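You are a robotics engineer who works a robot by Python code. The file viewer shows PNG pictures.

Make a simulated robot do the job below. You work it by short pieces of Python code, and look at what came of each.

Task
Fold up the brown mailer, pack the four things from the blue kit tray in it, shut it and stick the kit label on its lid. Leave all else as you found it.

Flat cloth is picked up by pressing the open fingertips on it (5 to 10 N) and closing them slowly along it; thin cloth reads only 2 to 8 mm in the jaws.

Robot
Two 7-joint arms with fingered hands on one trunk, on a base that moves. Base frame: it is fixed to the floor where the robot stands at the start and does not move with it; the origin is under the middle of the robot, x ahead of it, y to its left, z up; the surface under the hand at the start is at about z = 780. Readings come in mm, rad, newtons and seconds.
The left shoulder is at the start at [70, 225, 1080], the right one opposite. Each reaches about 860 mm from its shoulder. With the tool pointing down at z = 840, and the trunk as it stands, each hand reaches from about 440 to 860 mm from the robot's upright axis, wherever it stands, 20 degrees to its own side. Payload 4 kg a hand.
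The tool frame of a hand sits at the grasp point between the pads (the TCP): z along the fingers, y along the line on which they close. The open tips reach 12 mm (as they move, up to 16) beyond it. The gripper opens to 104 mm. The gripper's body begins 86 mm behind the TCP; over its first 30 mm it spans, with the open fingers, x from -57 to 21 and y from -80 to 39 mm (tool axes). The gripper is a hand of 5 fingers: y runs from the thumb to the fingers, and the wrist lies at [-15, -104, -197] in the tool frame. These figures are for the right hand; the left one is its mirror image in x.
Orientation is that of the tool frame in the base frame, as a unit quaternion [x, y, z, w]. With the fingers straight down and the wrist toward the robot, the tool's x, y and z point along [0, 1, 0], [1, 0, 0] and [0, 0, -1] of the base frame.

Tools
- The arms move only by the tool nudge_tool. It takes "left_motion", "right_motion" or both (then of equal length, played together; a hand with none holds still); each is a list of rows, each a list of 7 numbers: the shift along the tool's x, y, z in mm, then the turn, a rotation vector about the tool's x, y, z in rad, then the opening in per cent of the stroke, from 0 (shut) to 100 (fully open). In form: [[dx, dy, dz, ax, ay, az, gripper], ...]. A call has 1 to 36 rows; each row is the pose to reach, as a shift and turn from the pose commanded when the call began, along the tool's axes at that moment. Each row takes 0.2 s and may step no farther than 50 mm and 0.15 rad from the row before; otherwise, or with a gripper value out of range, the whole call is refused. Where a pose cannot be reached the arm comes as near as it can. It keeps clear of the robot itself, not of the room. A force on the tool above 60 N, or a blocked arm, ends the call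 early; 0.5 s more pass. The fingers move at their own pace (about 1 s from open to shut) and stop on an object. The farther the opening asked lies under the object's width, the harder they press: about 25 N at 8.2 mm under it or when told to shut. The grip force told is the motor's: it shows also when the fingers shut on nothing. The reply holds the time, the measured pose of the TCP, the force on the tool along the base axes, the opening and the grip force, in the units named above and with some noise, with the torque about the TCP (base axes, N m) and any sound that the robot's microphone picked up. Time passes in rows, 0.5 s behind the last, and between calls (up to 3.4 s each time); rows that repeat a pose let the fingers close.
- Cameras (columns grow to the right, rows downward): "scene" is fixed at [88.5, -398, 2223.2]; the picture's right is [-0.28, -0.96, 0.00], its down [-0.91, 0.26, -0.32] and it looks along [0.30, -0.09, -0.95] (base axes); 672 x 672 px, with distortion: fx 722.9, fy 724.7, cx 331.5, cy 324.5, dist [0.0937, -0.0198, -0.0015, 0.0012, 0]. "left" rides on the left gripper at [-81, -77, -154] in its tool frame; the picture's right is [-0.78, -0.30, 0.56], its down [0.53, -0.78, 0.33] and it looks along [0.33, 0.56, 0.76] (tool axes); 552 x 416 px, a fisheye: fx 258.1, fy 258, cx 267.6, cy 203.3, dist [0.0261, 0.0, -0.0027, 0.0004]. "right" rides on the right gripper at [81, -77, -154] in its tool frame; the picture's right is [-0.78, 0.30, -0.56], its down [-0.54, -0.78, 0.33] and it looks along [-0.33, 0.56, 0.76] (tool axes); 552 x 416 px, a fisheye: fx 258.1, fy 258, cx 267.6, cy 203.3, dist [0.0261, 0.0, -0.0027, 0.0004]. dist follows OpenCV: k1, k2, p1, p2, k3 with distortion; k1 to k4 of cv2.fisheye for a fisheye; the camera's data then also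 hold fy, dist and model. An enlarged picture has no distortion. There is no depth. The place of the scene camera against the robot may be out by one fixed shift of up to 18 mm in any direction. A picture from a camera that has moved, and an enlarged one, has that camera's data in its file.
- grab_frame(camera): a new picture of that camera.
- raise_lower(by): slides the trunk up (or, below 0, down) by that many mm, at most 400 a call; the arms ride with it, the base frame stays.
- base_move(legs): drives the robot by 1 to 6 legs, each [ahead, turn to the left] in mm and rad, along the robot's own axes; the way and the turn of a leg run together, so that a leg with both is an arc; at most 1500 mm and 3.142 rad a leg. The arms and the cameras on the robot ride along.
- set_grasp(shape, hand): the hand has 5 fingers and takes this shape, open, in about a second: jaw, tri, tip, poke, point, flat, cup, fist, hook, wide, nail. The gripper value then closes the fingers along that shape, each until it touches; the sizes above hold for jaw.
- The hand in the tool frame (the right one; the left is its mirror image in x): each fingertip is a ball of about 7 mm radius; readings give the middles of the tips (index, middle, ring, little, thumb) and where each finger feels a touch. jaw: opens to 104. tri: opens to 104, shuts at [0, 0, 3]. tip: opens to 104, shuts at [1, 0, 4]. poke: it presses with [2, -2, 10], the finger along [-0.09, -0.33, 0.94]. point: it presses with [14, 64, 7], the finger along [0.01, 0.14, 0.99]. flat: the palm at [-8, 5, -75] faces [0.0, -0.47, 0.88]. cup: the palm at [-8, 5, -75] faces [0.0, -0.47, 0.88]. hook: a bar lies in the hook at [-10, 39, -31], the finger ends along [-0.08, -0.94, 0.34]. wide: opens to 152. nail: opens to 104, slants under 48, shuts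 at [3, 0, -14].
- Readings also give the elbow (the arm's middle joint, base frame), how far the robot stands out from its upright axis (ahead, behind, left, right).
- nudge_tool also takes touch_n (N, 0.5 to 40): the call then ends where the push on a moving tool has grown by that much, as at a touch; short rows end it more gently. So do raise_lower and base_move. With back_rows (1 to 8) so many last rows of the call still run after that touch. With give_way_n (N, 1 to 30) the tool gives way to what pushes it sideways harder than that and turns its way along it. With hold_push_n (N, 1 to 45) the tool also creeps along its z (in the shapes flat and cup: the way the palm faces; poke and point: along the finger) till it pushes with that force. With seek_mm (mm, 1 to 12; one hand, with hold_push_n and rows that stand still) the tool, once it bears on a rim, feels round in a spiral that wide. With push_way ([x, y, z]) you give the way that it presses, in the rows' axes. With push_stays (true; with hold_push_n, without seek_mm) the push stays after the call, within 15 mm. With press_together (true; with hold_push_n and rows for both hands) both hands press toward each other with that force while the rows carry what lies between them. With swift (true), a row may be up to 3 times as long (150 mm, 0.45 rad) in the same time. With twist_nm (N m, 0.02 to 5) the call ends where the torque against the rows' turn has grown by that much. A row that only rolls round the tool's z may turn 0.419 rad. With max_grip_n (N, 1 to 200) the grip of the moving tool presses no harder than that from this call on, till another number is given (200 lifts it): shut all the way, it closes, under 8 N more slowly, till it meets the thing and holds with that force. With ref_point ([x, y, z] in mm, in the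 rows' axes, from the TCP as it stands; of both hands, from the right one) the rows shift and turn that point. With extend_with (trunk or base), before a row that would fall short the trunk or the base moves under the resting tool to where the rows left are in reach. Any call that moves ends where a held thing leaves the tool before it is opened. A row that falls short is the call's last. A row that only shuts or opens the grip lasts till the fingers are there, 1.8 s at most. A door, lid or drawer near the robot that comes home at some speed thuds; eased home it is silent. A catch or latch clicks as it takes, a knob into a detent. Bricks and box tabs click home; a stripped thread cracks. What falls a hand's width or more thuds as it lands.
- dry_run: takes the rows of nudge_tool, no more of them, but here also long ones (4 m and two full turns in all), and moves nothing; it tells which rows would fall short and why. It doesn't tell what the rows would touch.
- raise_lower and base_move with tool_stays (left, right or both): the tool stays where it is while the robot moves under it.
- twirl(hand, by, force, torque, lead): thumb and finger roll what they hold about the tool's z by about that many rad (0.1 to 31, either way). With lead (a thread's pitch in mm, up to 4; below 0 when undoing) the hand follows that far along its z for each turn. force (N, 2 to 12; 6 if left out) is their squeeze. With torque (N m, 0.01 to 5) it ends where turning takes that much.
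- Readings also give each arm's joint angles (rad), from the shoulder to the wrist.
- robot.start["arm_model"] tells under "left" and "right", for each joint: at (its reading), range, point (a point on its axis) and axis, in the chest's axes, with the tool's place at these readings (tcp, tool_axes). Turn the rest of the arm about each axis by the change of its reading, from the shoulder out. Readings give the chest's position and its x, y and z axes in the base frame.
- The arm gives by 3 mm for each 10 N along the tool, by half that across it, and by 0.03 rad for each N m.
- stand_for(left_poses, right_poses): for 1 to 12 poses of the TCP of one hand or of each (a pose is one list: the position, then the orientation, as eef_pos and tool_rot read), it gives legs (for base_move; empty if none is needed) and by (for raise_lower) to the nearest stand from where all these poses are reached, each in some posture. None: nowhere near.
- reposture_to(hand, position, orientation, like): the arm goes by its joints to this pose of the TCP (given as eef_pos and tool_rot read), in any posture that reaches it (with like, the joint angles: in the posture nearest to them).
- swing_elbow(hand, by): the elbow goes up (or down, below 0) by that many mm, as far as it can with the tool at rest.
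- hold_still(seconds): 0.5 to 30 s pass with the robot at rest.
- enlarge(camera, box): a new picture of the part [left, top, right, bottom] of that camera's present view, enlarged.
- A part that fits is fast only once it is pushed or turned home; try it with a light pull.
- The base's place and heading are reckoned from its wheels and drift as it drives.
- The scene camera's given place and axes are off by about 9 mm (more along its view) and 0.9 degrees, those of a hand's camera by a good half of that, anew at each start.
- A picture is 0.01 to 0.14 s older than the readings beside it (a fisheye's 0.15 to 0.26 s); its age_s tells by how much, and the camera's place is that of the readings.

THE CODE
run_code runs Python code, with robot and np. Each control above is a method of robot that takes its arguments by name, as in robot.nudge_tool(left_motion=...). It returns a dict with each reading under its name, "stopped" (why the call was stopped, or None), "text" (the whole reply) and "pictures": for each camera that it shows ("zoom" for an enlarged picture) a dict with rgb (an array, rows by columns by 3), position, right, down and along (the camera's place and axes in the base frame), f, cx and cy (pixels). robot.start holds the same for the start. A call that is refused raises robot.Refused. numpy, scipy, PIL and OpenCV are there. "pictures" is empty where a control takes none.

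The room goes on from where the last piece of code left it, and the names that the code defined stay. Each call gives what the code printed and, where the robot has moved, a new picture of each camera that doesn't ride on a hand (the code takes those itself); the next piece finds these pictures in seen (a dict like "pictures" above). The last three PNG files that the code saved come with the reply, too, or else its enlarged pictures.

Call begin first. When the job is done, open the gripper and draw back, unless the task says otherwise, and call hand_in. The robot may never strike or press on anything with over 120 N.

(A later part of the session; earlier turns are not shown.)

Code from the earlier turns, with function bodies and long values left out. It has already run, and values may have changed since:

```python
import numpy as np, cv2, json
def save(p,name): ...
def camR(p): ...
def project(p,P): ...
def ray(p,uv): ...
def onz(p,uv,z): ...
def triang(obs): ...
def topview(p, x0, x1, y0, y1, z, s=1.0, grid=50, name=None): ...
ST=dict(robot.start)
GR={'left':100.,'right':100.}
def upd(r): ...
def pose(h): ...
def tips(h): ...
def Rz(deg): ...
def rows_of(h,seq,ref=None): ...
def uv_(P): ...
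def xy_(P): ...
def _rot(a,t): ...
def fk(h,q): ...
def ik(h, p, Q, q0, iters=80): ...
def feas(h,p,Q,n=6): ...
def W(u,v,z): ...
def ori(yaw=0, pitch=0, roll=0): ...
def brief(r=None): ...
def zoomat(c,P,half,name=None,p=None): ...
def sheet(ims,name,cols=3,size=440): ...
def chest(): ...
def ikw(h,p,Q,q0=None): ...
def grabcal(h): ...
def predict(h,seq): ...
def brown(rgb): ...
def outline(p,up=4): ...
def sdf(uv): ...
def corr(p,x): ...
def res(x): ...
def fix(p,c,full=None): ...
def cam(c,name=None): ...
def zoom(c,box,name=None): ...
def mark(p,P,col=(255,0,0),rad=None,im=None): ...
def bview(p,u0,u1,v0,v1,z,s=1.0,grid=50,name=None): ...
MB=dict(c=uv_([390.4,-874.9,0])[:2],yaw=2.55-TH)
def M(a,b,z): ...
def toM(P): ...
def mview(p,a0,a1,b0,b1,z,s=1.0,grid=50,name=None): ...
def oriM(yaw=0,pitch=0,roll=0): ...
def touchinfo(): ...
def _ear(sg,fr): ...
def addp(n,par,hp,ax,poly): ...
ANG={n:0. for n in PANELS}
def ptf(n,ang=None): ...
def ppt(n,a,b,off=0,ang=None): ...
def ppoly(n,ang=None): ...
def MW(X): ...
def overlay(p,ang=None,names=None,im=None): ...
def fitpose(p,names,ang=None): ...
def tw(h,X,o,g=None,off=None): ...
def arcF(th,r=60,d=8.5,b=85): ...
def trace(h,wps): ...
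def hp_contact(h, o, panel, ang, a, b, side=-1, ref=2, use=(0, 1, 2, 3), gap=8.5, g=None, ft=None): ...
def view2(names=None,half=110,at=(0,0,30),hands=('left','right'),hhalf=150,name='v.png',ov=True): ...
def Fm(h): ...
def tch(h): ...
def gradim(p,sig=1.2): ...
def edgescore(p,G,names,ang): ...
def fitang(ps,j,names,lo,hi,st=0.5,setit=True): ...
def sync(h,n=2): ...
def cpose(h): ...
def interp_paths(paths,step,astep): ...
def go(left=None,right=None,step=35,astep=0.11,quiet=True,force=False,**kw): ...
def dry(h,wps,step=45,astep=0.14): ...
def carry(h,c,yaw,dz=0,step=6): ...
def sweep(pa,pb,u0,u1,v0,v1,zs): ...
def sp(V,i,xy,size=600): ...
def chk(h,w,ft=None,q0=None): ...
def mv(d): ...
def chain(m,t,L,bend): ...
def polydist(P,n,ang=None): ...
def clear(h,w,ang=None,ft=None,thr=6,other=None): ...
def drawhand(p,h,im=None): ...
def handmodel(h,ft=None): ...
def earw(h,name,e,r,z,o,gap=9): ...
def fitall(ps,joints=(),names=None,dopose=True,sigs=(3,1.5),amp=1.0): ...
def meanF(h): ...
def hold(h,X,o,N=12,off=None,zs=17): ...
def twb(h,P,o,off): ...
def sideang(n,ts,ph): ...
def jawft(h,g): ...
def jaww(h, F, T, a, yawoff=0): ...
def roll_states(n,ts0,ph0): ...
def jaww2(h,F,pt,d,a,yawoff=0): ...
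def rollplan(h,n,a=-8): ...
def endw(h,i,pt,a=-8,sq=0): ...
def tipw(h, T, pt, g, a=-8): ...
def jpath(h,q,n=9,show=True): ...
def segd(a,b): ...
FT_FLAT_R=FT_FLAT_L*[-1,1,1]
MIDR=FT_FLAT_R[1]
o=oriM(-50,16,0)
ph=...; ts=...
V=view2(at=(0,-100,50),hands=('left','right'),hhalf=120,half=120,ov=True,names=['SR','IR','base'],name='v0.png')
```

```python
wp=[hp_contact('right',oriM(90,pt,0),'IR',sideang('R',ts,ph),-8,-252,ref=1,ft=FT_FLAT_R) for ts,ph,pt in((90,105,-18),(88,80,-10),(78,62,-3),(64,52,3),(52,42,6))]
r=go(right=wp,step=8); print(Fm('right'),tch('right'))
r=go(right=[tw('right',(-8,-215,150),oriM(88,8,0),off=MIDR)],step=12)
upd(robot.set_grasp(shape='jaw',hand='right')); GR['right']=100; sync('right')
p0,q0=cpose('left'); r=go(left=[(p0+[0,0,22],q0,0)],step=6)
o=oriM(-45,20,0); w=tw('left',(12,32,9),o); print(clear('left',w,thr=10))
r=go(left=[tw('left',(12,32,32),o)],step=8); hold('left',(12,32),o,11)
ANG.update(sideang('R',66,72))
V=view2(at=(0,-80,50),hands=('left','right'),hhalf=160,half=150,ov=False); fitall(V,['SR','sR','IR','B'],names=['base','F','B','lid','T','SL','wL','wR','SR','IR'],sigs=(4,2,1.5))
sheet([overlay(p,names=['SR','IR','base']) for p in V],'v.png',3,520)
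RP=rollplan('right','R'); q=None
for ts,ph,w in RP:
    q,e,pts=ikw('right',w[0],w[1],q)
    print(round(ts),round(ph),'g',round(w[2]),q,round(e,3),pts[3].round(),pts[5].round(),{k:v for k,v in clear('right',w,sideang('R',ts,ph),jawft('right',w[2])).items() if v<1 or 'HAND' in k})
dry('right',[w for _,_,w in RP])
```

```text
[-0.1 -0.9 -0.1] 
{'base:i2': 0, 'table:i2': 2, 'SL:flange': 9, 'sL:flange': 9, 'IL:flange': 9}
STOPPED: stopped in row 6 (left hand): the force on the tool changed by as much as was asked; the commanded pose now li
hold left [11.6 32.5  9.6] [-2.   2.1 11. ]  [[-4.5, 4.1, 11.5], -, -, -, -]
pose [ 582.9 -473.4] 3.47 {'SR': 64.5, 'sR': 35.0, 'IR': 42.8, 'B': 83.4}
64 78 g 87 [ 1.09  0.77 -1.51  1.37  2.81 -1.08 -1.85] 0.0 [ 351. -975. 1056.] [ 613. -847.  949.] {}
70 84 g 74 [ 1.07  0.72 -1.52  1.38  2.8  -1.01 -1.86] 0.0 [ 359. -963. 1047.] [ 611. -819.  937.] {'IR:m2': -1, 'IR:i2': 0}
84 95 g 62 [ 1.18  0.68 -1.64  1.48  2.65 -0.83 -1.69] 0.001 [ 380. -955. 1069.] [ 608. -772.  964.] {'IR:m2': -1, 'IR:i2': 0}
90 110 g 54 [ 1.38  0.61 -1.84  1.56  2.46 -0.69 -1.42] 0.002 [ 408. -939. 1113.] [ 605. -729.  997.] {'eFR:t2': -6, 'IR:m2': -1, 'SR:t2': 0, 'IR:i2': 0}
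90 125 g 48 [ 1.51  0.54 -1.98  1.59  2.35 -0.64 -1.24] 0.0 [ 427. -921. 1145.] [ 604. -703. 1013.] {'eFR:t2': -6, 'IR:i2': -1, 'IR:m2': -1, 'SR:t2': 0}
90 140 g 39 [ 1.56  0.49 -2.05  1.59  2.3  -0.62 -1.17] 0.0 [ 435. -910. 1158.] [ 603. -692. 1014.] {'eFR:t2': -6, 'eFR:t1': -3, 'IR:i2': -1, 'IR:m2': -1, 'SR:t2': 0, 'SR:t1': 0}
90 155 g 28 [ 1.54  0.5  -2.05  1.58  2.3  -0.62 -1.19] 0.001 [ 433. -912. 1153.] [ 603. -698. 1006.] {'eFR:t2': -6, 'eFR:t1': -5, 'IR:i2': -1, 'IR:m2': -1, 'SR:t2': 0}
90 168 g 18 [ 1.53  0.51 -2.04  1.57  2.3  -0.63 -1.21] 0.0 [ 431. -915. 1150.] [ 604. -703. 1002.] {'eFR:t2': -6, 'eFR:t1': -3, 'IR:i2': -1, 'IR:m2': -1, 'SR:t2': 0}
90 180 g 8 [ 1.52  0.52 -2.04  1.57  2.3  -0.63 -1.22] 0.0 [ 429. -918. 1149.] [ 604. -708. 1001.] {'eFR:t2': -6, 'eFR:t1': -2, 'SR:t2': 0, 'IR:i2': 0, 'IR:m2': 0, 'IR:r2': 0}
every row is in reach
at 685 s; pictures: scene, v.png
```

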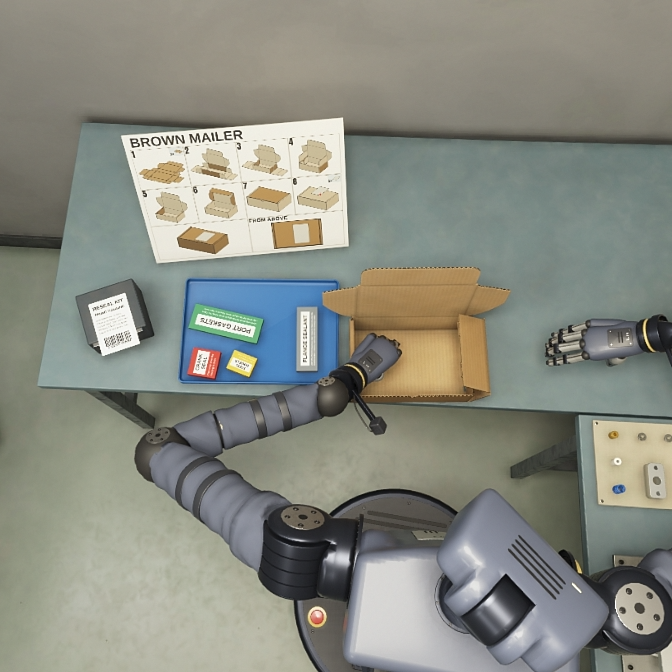

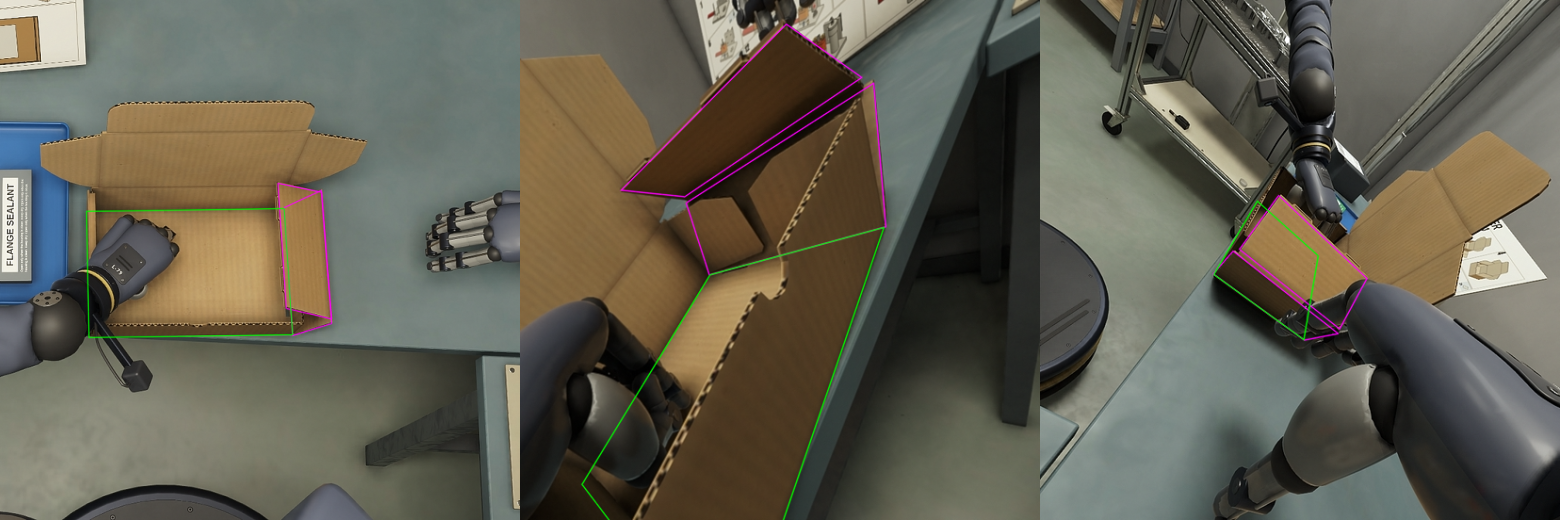

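```python
ANG['eFR']=90; ANG['eBR']=90; ANG['eFL']=90; ANG['eBL']=90
w0=RP[0][2]
r=go(right=[(w0[0]+mv([0,-25,15]),w0[1],w0[2]),w0],step=15)
for ts,ph,w in RP[1:6]:
    r=go(right=[w],step=4,astep=0.04); print(round(ts),round(ph),Fm('right'),Fm('left'),'op',ST['right_opening'],'gf',ST['right_gripper_force'],toM(tips('right'))[[1,4]].round().tolist(),tch('right'))
    if r['stopped'] or np.linalg.norm(Fm('right'))>9: break
else:
    r=go(right=[tipw('right',(130.5,30),6,36),tipw('right',(130.5,22),8,31)],step=2.5); print(meanF('right'),ST['right_opening'],ST['right_gripper_force'],tch('right'),toM(tips('right'))[[1,4]].round(1).tolist())
V=view2(at=(0,-100,30),hands=('left',),hhalf=90,half=100,ov=False)
```

```text
70 84 [-0.2 -0.6  0.2] [-1.4  0.2 10.4] op 78.5 gf 0.1 [[4.0, -102.0, 109.0], [-7.0, -170.0, 49.0]]  [-, [-10.4, 45.6, 12.0], -, -, -]
84 95 [-0.2 -0.1  0. ] [-0.2  0.9 10.5] op 66.0 gf 0.1 [[3.0, -72.0, 90.0], [-9.0, -141.0, 48.0]]  [-, [-11.3, 38.9, 12.0], -, -, -]
90 110 [-0.3 -3.   1.5] [ 2.9 -0.5 10.8] op 55.5 gf 2.1 [[5.0, -62.0, 70.0], [-6.0, -131.0, 48.0]]  [[5.3, 31.0, 9.0], [-13.1, 35.2, 12.1], -, -, [0.0, -31.3, 5.0]]
90 125 [ 0.2 -1.3  1.8] [ 2.3 -1.9 10.5] op 48.5 gf 1.7 [[4.0, -68.0, 55.0], [-8.0, -131.0, 47.0]]  [[5.3, 26.2, 8.2], [-15.1, 30.9, 12.1], -, -, [-0.4, -26.3, 4.1]]
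90 140 [ 0.3 -5.3  4.2] [-0.5 -1.7 11.1] op 37.6 gf 6.8 [[5.0, -81.0, 45.0], [-7.0, -129.0, 43.0]]  [[6.2, 20.3, 7.1], [-11.1, 20.1, 6.6], -, -, [-0.5, -18.9, 2.6]]
[ 0.5 -1.   3.2] 33.5 3.2  [[7.1, 16.8, 5.8], -, [-27.9, 16.0, 1.1], -, [0.2, -15.4, 4.1]] [[4.3, -85.6, 29.3], [-7.0, -130.6, 22.1]]
at 699 s; pictures: scene, v.png
```

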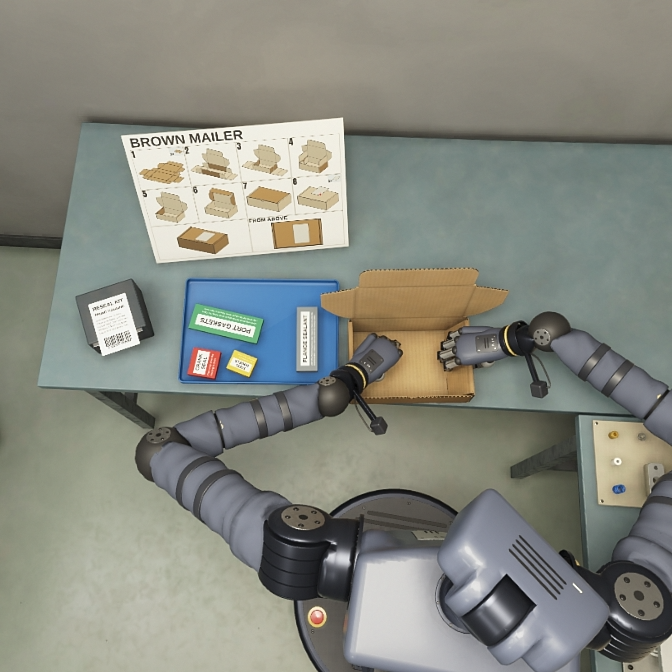

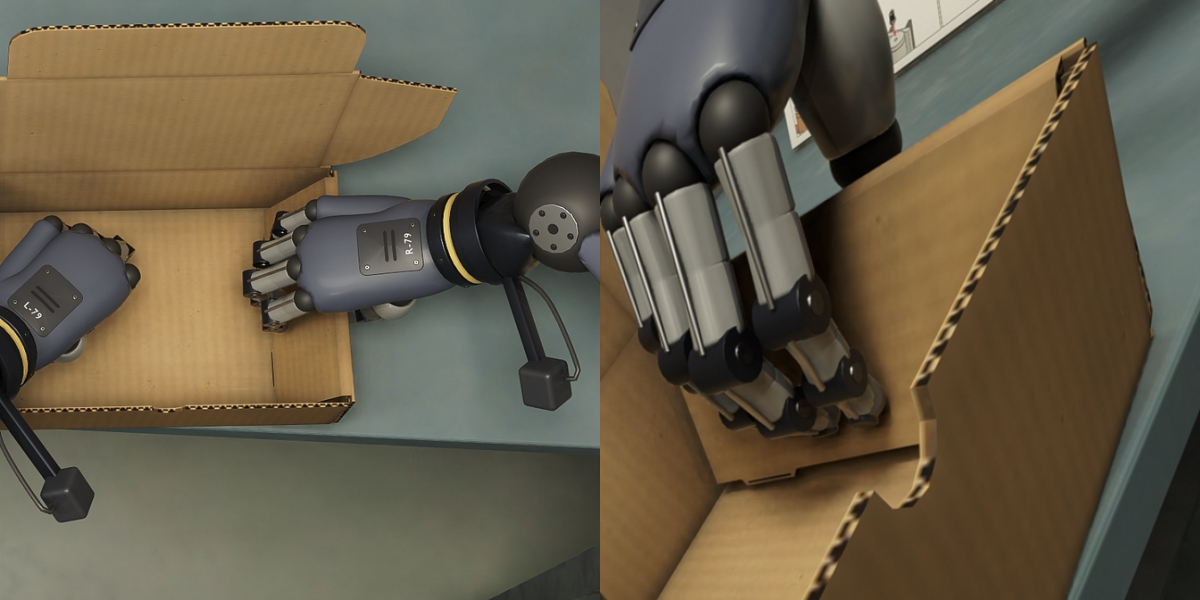

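```python
for g,pt in((23,9),(16,11),(11,13),(6,15),(2,16)):
    op=ST['right_opening']/1.04
    w=tipw('right',(129.5,22),pt,max(g+4,min(op,g+9)-1)); 
    r=go(right=[(w[0],w[1],g)],step=2,max_grip_n=28); print(g,meanF('right'),'op',ST['right_opening'],'gf',ST['right_gripper_force'],toM(tips('right'))[[1,4]].round().tolist(),tch('right'))
    if r['stopped'] or np.linalg.norm(Fm('right'))>12: break
a=zoomat('left',M(41,-110,3),35); c=zoomat('scene',M(-50,-115,70),30); sheet([a,c],'v.png',2,600)
```

```text
23 [ 1.  -4.8  1.8] op 25.4 gf 4.1 [[4.0, -90.0, 27.0], [-7.0, -129.0, 23.0]]  [[6.0, 13.4, 4.5], [-10.4, 13.3, 4.5], [-28.1, 12.2, 1.4], -, [-0.8, -15.0, 3.2]]
16 [ 0.8 -1.9  0. ] op 21.7 gf 16.2 [[4.0, -94.0, 29.0], [-6.0, -128.0, 24.0]]  [[5.2, 13.8, 3.8], [-11.2, 12.4, 4.1], [-27.8, 11.7, 0.9], -, [0.0, -12.4, 3.3]]
11 [ 1.  -0.5 -0.1] op 18.0 gf 19.6 [[4.0, -98.0, 29.0], [-7.0, -128.0, 24.0]]  [[5.0, 11.1, 4.3], [-11.2, 10.9, 2.9], [-27.9, 10.7, -0.5], [-42.6, 10.6, -12.3], [-0.1, -9.6, 3.1]]
6 [ 0.1  2.7 -0.4] op 14.3 gf 24.6 [[5.0, -100.0, 31.0], [-7.0, -127.0, 25.0]]  [[6.3, 8.4, 3.2], [-12.3, 9.8, 3.3], [-26.9, 9.3, -0.4], [-43.8, 9.2, -13.2], [0.0, -8.0, 3.5]]
2 [-1.8  1.4 -0.2] op 11.3 gf 24.8 [[2.0, -105.0, 28.0], [-9.0, -127.0, 23.0]]  [[4.9, 7.5, 1.7], [-10.3, 7.3, 2.0], [-27.8, 8.3, -2.9], [-43.5, 10.0, -13.4], [0.8, -5.9, 2.0]]
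at 707 s; pictures: scene, v.png
```

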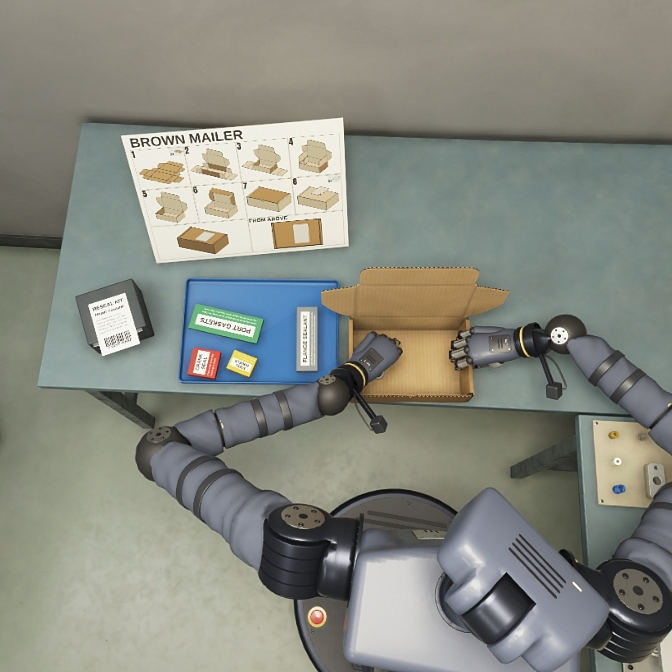

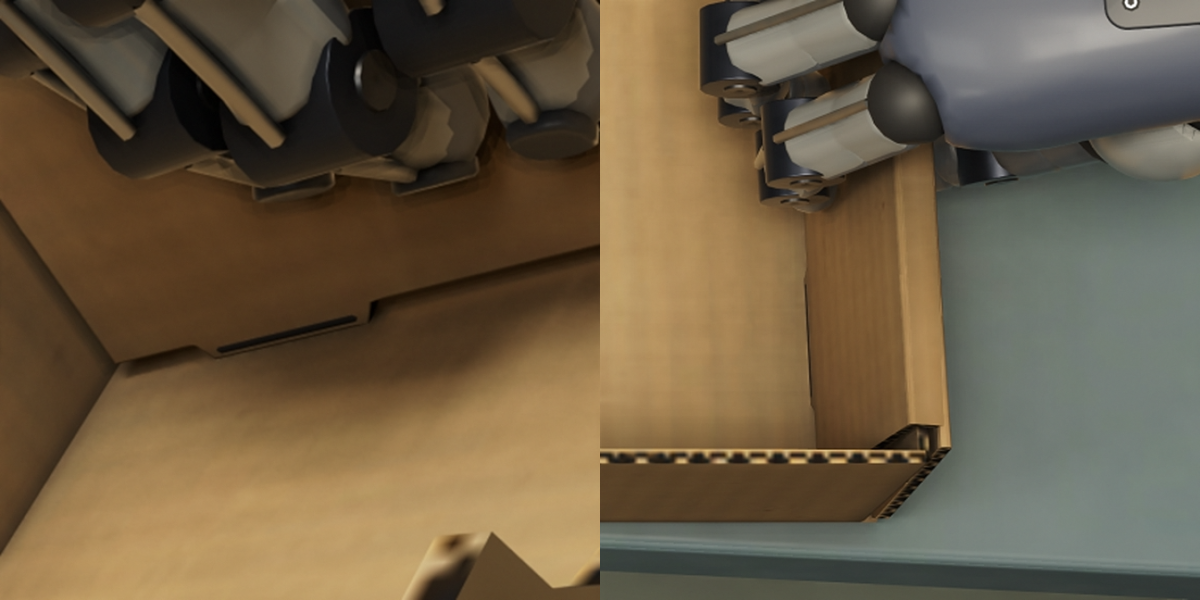

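```python
for pt in(20,23):
    w=tipw('right',(128.5,22),pt,8)
    r=go(right=[(w[0],w[1],0)],step=2,astep=0.03); print(pt,meanF('right'),'op',ST['right_opening'],'gf',ST['right_gripper_force'],toM(tips('right'))[[1,4]].round().tolist(),tch('right'))
    if ST['right_opening']<8.6: break
a=zoomat('left',M(41,-110,3),35); c=zoomat('scene',M(-50,-115,70),30); sheet([a,c],'v.png',2,600)
```

```text
20 [-0.6  2.  -0.6] op 9.2 gf 24.7 [[1.0, -107.0, 29.0], [-8.0, -126.0, 24.0]]  [[6.1, 5.8, 1.6], [-9.4, 6.0, 0.7], [-26.8, 6.9, -3.1], [-42.9, 9.8, -12.8], [-0.5, -5.1, 3.4]]
23 [-0.4  3.1 -0.2] op 9.2 gf 25.0 [[-0.0, -108.0, 30.0], [-9.0, -129.0, 25.0]]  [[9.0, 23.3, -41.9], [-10.8, 4.7, 0.5], [-27.1, 6.4, -4.4], [-43.2, 9.5, -13.8], [-0.6, -5.5, 3.4]]
at 710 s; pictures: scene, v.png
```

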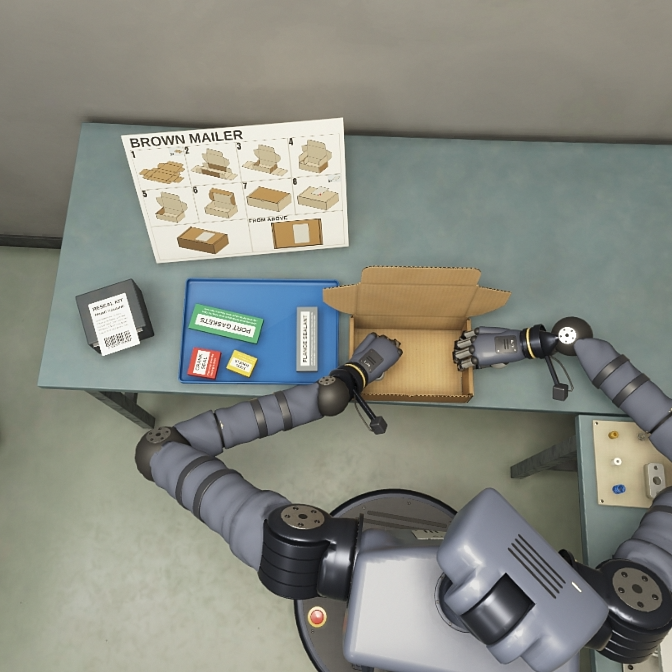

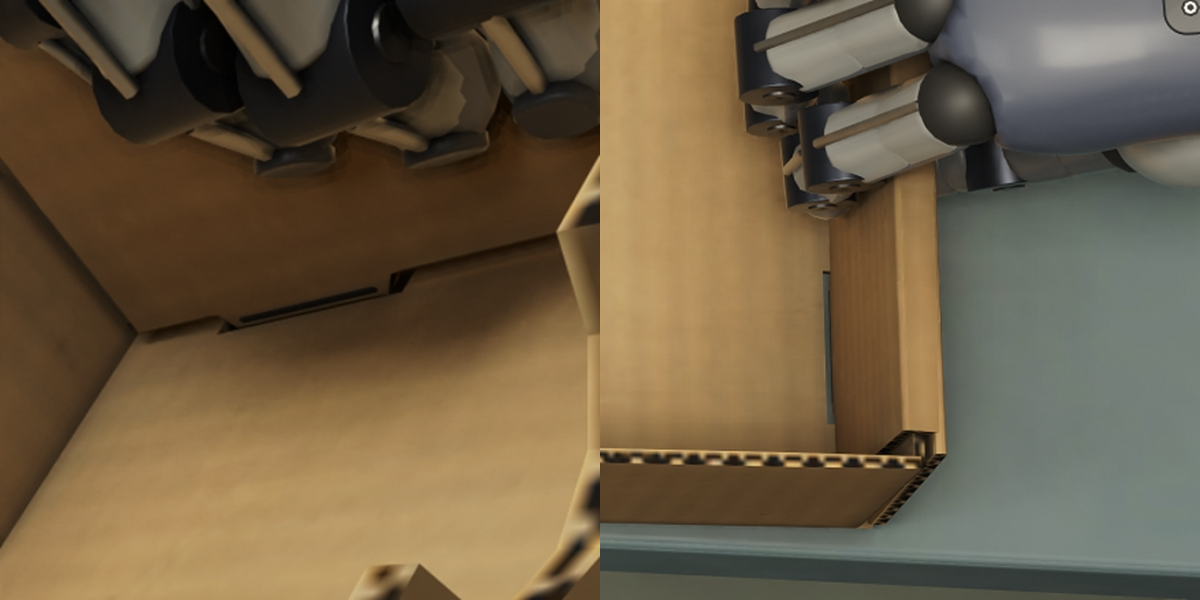

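```python
w=tipw('right',(127.5,22),7,7)
r=go(right=[(w[0],w[1],0)],step=2,astep=0.03); print(meanF('right'),ST['right_opening'],ST['right_gripper_force'])
a=zoomat('left',M(41,-110,3),35)
p0,q0=cpose('right')
r=go(right=[(p0,q0,8),(p0,q0,16),(p0,q0,25),(p0,q0,32)]); print(meanF('right'),ST['right_opening'],tch('right'))
b=zoomat('left',M(41,-110,3),35); c=zoomat('scene',M(-50,-115,70),30); sheet([a,b,c],'v.png',3,520)
```

```text
[-1.9 -1.7  1.5] 8.4 25.0
[ 0.1 -0.4 -0.2] 33.3
at 716 s; pictures: scene, v.png
```

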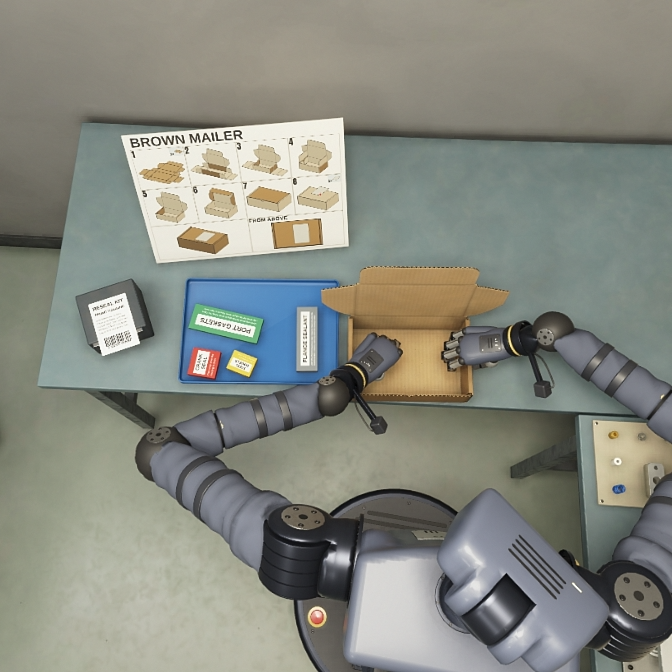

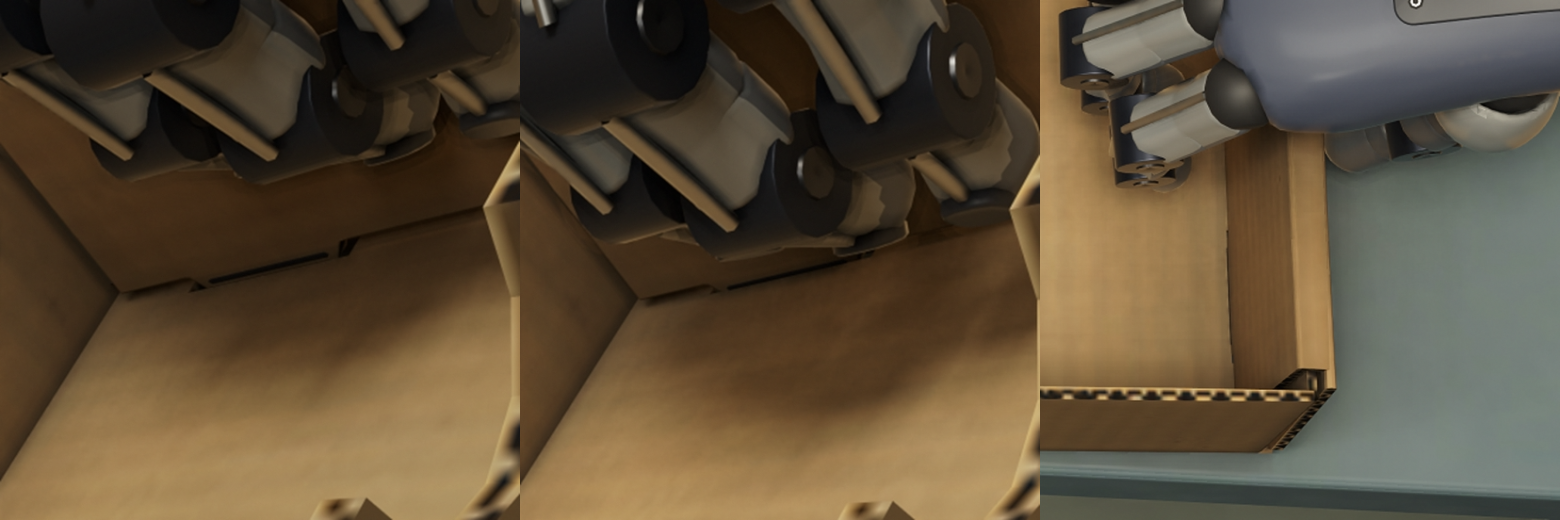

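```python
import inspect
print(MB, ANG)
for h in ['left','right']:
    print(h, toM(pose(h)[0]), GR[h] if h in GR else None)
```

```text
{'c': array([ 582.94, -473.44]), 'yaw': 3.4697218558654788} {'base': 0.0, 'F': 90.43759295707767, 'B': 83.37208910322433, 'lid': 2.653042514611393, 'T': 0.0, 'eFL': 90, 'eBL': 90, 'SL': 90, 'sL': 90.0, 'IL': 90.0, 'wL': 2.510087039716815, 'eFR': 90, 'eBR': 90, 'SR': 64.4756356489059, 'sR': 35.004427780886516, 'IR': 42.77787114496802, 'wR': 0.0}
left [11.35 30.63 11.6 ] 0.0
right [  -7.37 -115.21   28.2 ] 32.0
at 716 s; pictures: none, as the robot has not moved
```

```python
ANG.update(sideang('R',90,180))
p0,q0=cpose('right')
print(toM(tips('right')).round(1))
r=go(right=[(p0+[0,0,90],q0,32.)],step=12)
print(r['text'][-900:])
V=view2(half=90,ov=False,hhalf=170)
```

```text
[[ -13.9  -92.2   27. ]
 [   4.2  -91.    27.2]
 [  20.6  -91.9   31.9]
 [  34.8  -91.3   43.9]
 [  -7.4 -139.    22. ]]
-6.0, -5.2, 8.4], -, -, -, -]
left_joint angles: [0.56, 0.965, -1.211, 2.077, 0.101, -0.576, 0.927]
left_elbow: [320.7, -154.0, 1005.6]
right_eef_pos: [364.7, -744.7, 897.3]
right_tool_rot: [0.131, 0.989, 0.061, 0.009]
right_contact_force: [-0.5, 1.0, 0.0]
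right_torque: [0.01, 0.02, 0.0]
right_opening: 33.3
right_gripper_force: 0.1
right_shape: jaw
right_fingertips: [[6.6, 22.7, 4.0], [-11.5, 23.9, 4.0], [-27.9, 23.6, -0.7], [-42.2, 25.7, -12.6], [0.0, -24.4, 3.2]]
right_joint angles: [1.297, 0.644, -1.482, 1.667, 1.939, -0.977, -0.929]
right_elbow: [77.0, -1027.8, 1103.7]
right joints allow a turn about the tool's z of: [3.316, -2.443]
trunk travel left (down, up): [-667.0, 273.0]
robot x, y, heading: [-53.0, -511.9, -0.438]
stands out: [570.0, 270.0, 558.0, 477.0]
chest position: [-54.4, -513.6, 1174.6]
chest axes: [[0.905, -0.4254, 0.0009], [0.4254, 0.905, 0.0004], [-0.001, 0.0, 1.0]]
at 718 s; pictures: scene, v.png
```

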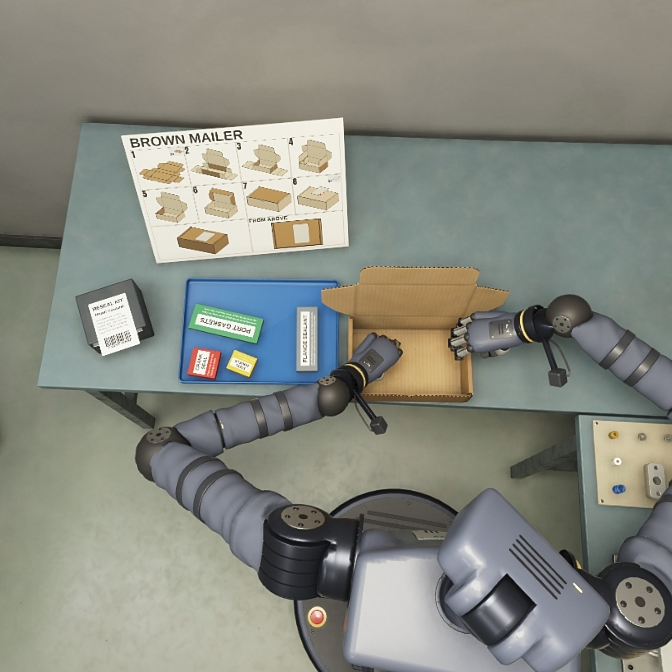

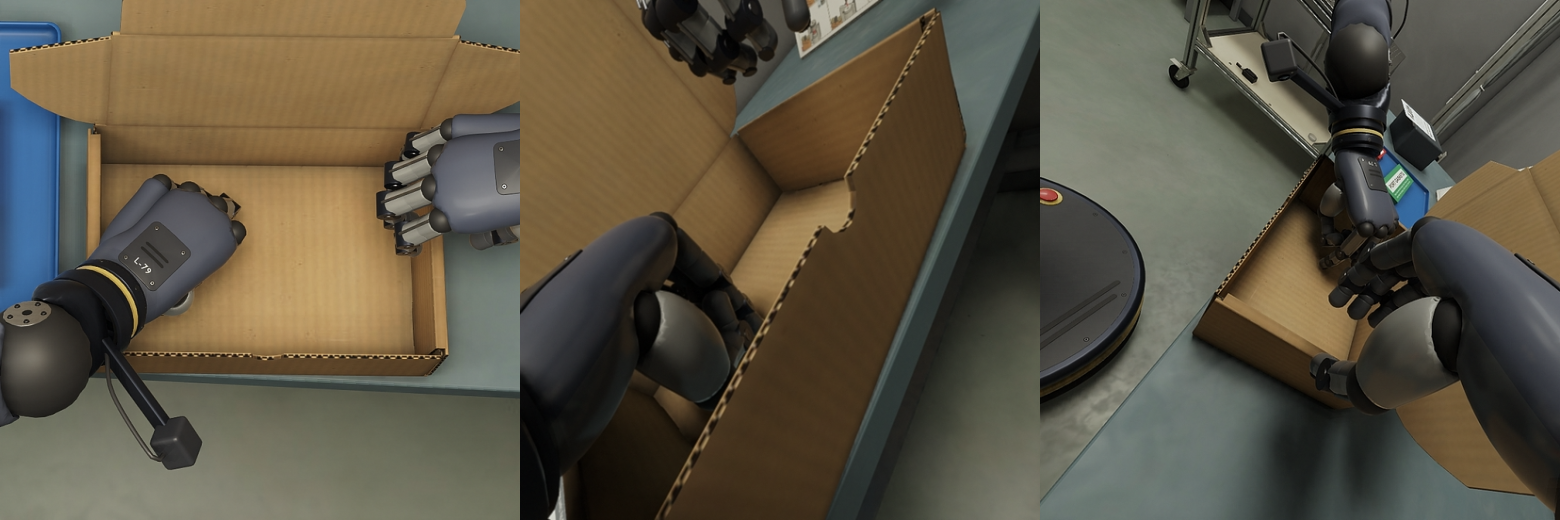

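```python
fitall(V,joints=('F','B'),names=['base','F','B','SL','IL','SR','IR','lid'])
a=zoomat('left',MW((35,-113,5)),45); b=zoomat('scene',MW((0,-113,20)),48); c=zoomat('scene',MW((0,113,20)),48)
sheet([a,b,c],'v.png',3,640)
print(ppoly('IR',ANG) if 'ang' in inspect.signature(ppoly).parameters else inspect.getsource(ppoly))
```

```text
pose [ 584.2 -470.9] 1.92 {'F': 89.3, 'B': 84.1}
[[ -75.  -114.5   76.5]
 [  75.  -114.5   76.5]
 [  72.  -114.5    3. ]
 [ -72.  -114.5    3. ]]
at 718 s; pictures: v.png
```

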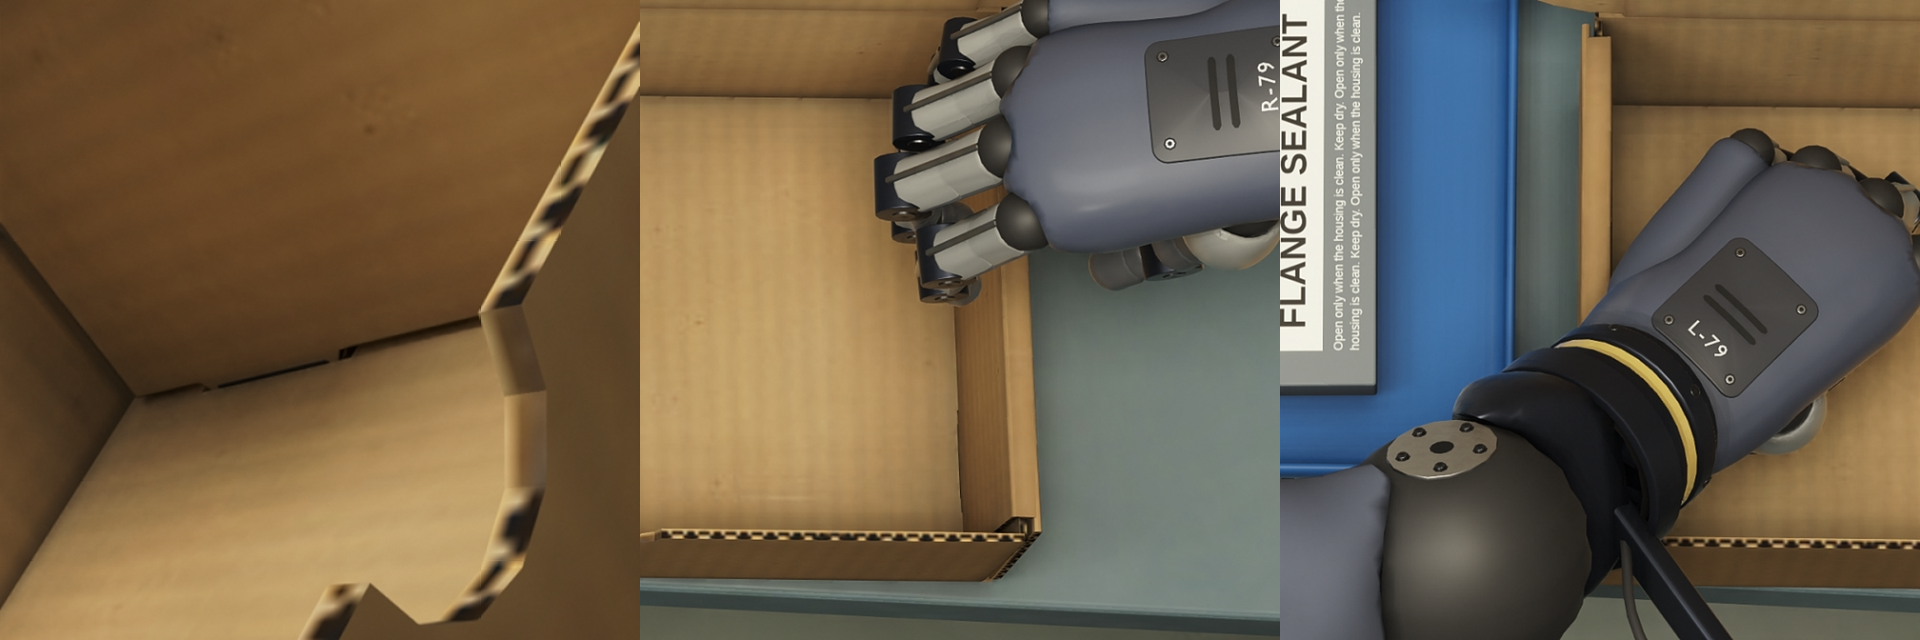

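```python
SND=[]
def upd(r):
    for k,v in r.items():
        if k not in('pictures',): ST[k]=v
    for ln in r.get('text','').split('\n'):
        if any(k in ln for k in('sound','heard','click','thud','crack')): SND.append((r.get('time'),ln)); print('  SOUND',r.get('time'),ln)
    return r
print([k for k in ST.keys()])
p0,q0=cpose('right'); go(right=[(p0+[0,0,25],q0,32.)])
upd(robot.set_grasp(shape='poke',hand='right')); GR['right']=0.
o=oriM(90,18,0)
r=go(right=[tw('right',(0,-116.5,105),o,g=0.)],step=15)
print(toM(tips('right'))[0].round(1), ST['right_fingertips'])
r=go(right=[tw('right',(0,-116.5,70),o,g=0.)],step=2,touch_n=3)
print(toM(tips('right'))[0].round(1),meanF('right'),meanF('left'))
V=view2(half=90,ov=False,hhalf=170)
```

```text
['stopped', 'text', 'time_s', 'left_eef_pos', 'left_tool_rot', 'left_contact_force', 'left_torque', 'left_opening', 'left_gripper_force', 'left_shape', 'left_fingertips', 'left_joint angles', 'left_elbow', 'right_eef_pos', 'right_tool_rot', 'right_contact_force', 'right_torque', 'right_opening', 'right_gripper_force', 'right_shape', 'right_fingertips', 'right_joint angles', 'right_elbow', 'trunk travel left (down, up)', 'robot x, y, heading', 'stands out', 'chest position', 'chest axes', 'pictures', 'arm_model', "left joints allow a turn about the tool's z of", "right joints allow a turn about the tool's z of", 'right hand out of reach, approached as far as the arm can', 'left_mean force', 'right_mean force', 'left_touch', 'stopped in row 13 (left hand)', 'right_touch', 'stopped in row 6 (right hand)', 'stopped in row 11 (right hand)', 'stopped in row 13 (right hand)', 'right_still pressing with', 'stopped in row 7 (left hand)', 'stopped in row 6 (left hand)', 'stopped in row 8 (right hand)', 'stopped in row 4 (right hand)', 'heard',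 'left hand out of reach, approached as far as the arm can', 'stopped in row 8 (left hand)']
[  -0.  -119.3  105.8] [[2.5, -0.8, 3.1], [-8.7, -4.4, -46.6], [-24.9, -6.5, -54.9], [-36.9, -8.6, -60.5], [5.9, -2.0, -41.4]]
STOPPED: stopped in row 14 (right hand): the force on the tool changed by as much as was asked; the commanded pose now 
  SOUND None heard: click, click
[   1.7 -119.8   84.3] [-0.2 -1.   1.6] [-0.4  0.3  0.7]
at 726 s; pictures: scene, v.png
```

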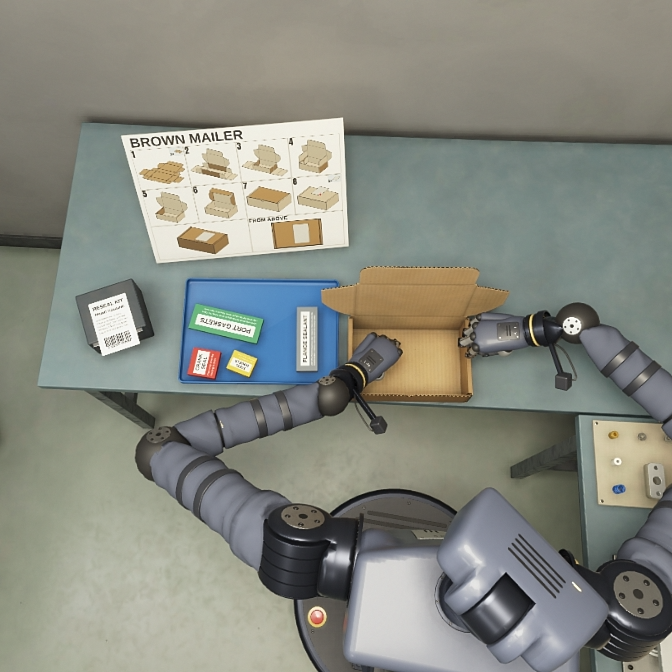

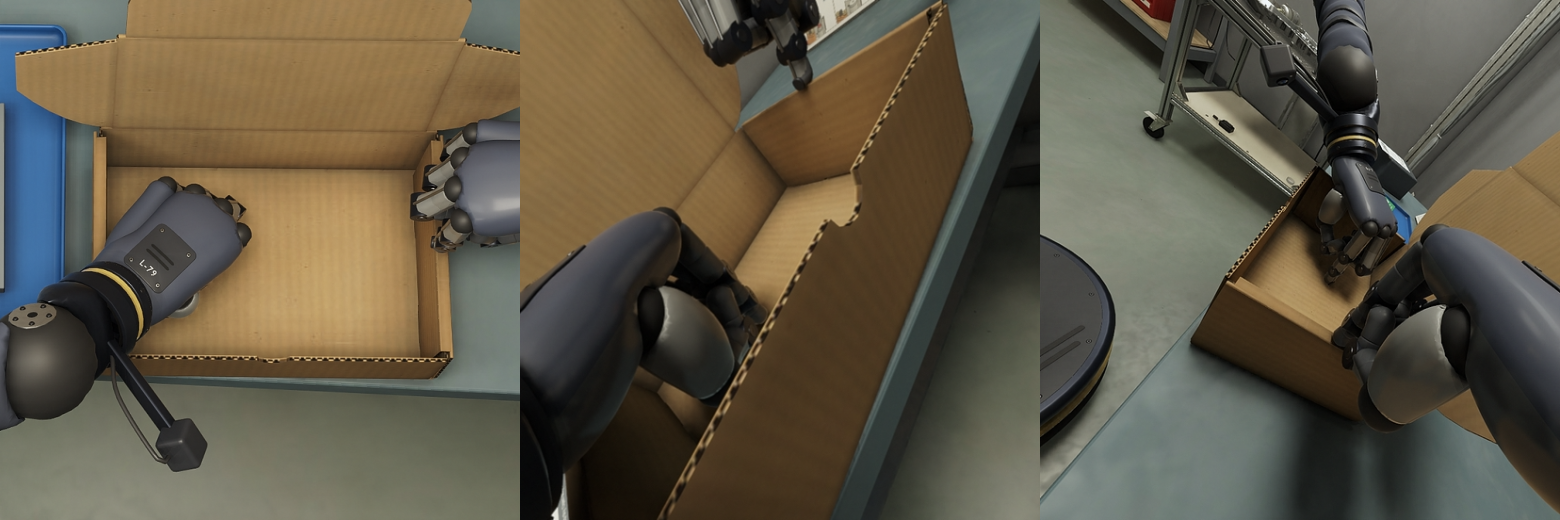

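```python
print(ST['chest position'])
p0,q0=sync('right'); go(right=[(p0+[0,0,40],q0,0.),(p0+mv([-20,-90,70]),q0,0.)],step=20)
p0,q0=sync('left'); print(toM(p0), ST['left_joint angles'])
try:
    go(left=[(p0+[0,0,110],q0,0.)],step=20)
except Exception as e: print(e)
print(toM(pose('left')[0]),ST['left_joint angles'],ST['chest position'])
Z=zoom('scene',[120,110,360,270],'card.png')
```

```text
[-53.3, -513.9, 1172.0]
[ 9.98 28.03 10.77] [0.564, 0.967, -1.211, 2.084, 0.106, -0.579, 0.925]
[ 11.84  31.23 122.4 ] [0.798, 1.066, -1.166, 2.302, 0.443, -0.773, 0.831] [-53.0, -513.9, 1172.4]
at 732 s; pictures: scene, card.png
```

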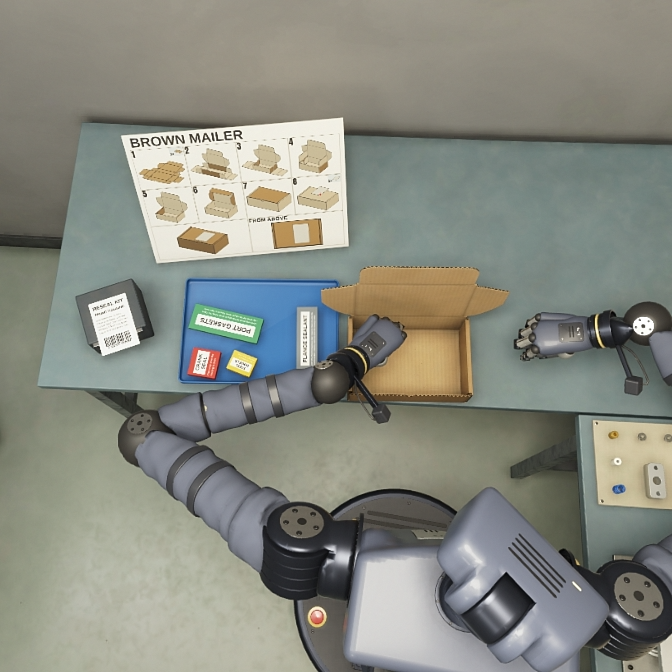

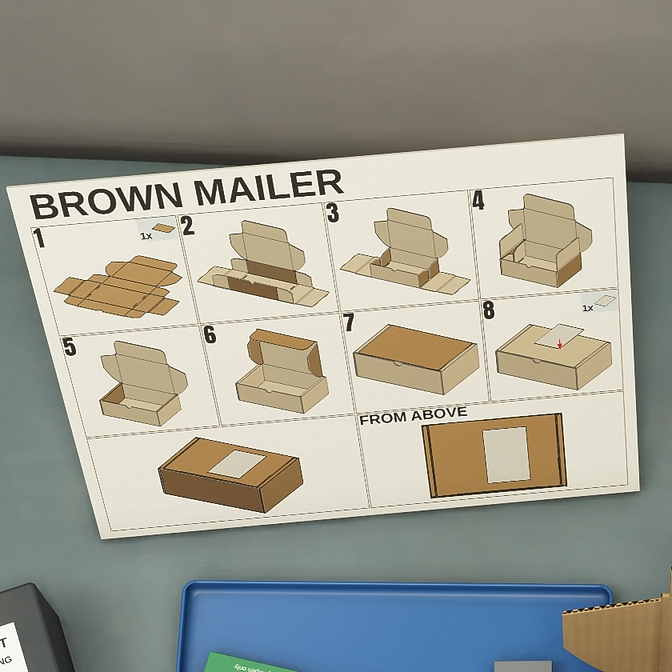

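```python
p0,q0=cpose('left'); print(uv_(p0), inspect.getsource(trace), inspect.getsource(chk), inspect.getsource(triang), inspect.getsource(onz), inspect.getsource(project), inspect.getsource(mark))
wps=[(W(585,-380,925),ori(-40,12,0),0.),(W(600,-200,935),ori(-10,5,0),0.)]
print(trace('left',wps))
```

```text
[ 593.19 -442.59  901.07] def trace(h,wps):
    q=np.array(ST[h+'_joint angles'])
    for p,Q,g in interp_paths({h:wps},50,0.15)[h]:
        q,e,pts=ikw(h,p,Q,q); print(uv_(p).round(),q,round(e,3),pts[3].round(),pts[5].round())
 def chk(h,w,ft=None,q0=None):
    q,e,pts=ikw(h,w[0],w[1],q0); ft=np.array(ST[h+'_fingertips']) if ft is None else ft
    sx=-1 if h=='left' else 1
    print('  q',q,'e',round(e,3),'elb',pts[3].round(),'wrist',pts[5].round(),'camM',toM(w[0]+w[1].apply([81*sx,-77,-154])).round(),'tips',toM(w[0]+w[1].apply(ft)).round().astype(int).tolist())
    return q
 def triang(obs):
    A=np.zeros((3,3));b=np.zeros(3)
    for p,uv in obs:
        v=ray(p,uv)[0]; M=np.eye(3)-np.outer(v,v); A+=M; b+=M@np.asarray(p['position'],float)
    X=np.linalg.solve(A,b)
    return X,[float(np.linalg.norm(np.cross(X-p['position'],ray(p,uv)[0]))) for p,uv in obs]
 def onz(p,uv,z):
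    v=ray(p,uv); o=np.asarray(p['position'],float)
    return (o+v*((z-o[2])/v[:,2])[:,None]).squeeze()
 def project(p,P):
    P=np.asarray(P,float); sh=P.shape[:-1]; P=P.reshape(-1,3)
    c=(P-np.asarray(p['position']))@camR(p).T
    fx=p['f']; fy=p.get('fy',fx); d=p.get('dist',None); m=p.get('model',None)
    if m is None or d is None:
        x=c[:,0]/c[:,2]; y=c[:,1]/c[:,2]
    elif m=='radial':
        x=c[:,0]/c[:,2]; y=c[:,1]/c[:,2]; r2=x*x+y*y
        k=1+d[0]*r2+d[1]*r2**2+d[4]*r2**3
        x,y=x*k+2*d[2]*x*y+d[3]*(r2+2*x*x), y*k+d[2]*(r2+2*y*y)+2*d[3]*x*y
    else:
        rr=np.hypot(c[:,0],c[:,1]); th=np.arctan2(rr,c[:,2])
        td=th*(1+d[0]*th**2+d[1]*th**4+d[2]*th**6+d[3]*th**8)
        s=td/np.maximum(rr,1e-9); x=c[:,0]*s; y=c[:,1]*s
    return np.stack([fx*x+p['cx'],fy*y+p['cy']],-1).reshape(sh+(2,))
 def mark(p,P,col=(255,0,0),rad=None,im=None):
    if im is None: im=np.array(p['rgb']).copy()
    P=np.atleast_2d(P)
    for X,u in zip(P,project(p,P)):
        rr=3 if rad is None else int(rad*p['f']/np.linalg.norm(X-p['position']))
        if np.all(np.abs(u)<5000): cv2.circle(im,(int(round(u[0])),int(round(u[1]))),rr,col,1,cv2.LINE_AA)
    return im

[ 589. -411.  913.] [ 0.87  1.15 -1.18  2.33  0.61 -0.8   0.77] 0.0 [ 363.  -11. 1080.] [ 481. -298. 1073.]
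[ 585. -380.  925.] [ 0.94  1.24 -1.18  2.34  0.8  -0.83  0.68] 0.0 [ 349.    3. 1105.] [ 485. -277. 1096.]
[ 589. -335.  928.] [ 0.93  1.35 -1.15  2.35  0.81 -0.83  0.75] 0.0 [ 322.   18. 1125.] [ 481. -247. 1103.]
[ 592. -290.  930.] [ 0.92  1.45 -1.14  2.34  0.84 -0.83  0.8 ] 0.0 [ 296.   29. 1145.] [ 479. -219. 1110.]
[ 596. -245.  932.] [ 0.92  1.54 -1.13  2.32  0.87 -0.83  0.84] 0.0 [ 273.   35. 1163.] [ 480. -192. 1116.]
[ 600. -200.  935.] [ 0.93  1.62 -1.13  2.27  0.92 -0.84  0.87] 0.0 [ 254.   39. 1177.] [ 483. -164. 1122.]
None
at 732 s; pictures: none, as the robot has not moved
```

```python
wps=[(W(585,-380,925),ori(-40,12,0),0.),(W(610,-200,935),ori(-10,0,0),0.)]
go(left=wps,step=30)
upd(robot.set_grasp(shape='jaw',hand='left')); GR['left']=100.
upd(robot.hold_still(seconds=0.5))
L1=cam('left','l.png'); S1=cam('scene')
print(uv_(L1['position']),uv_(L1['along']))
```

```text
[ 519.98 -261.92 1089.06] [ 0.6   0.23 -0.77]
at 736 s; pictures: scene, l.png
```

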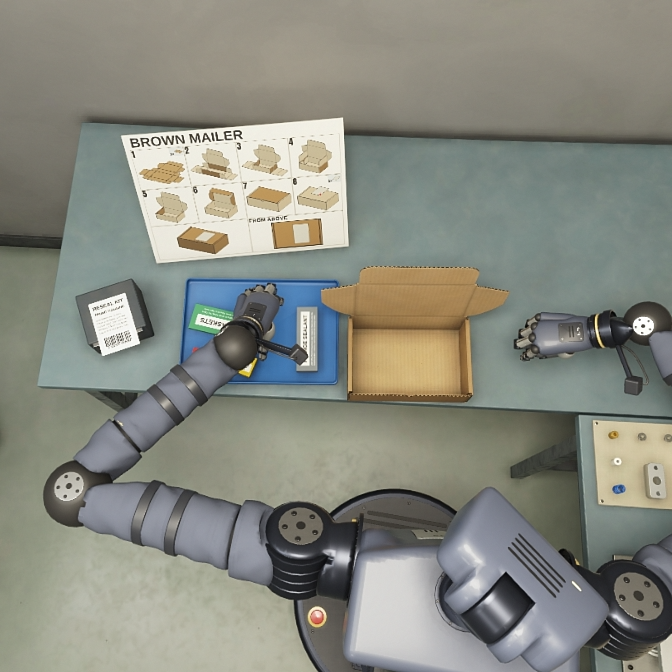

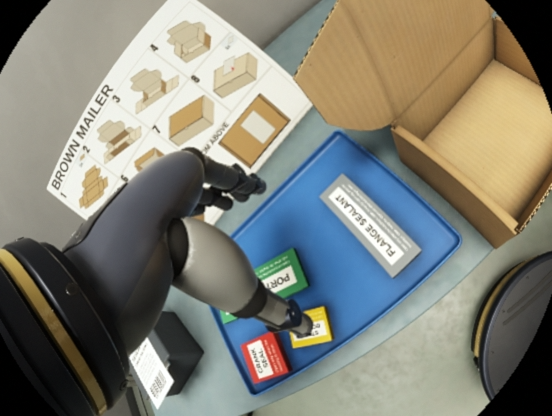

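```python
upd(robot.set_grasp(shape='jaw',hand='right')); GR['right']=100.
V=view2(half=90,ov=False,hhalf=170)
fitall(V,joints=('F','B','lid','wL','wR','T'))
sheet([overlay(p) for p in V],'v.png',3,600)
o=oriM(90,3,0)
for z in (120,90,60,48):
    print(z,clear('right',(MW((-20,-117,z)),o,35.),ft=jawft('right',35)))
```

```text
pose [ 584.2 -469.3] 1.64 {'F': 90.0, 'B': 84.5, 'lid': 2.2, 'wL': 0.9, 'wR': 3.1, 'T': 1.7}
120 {}
90 {}
60 {}
48 {}
at 737 s; pictures: scene, v.png
```

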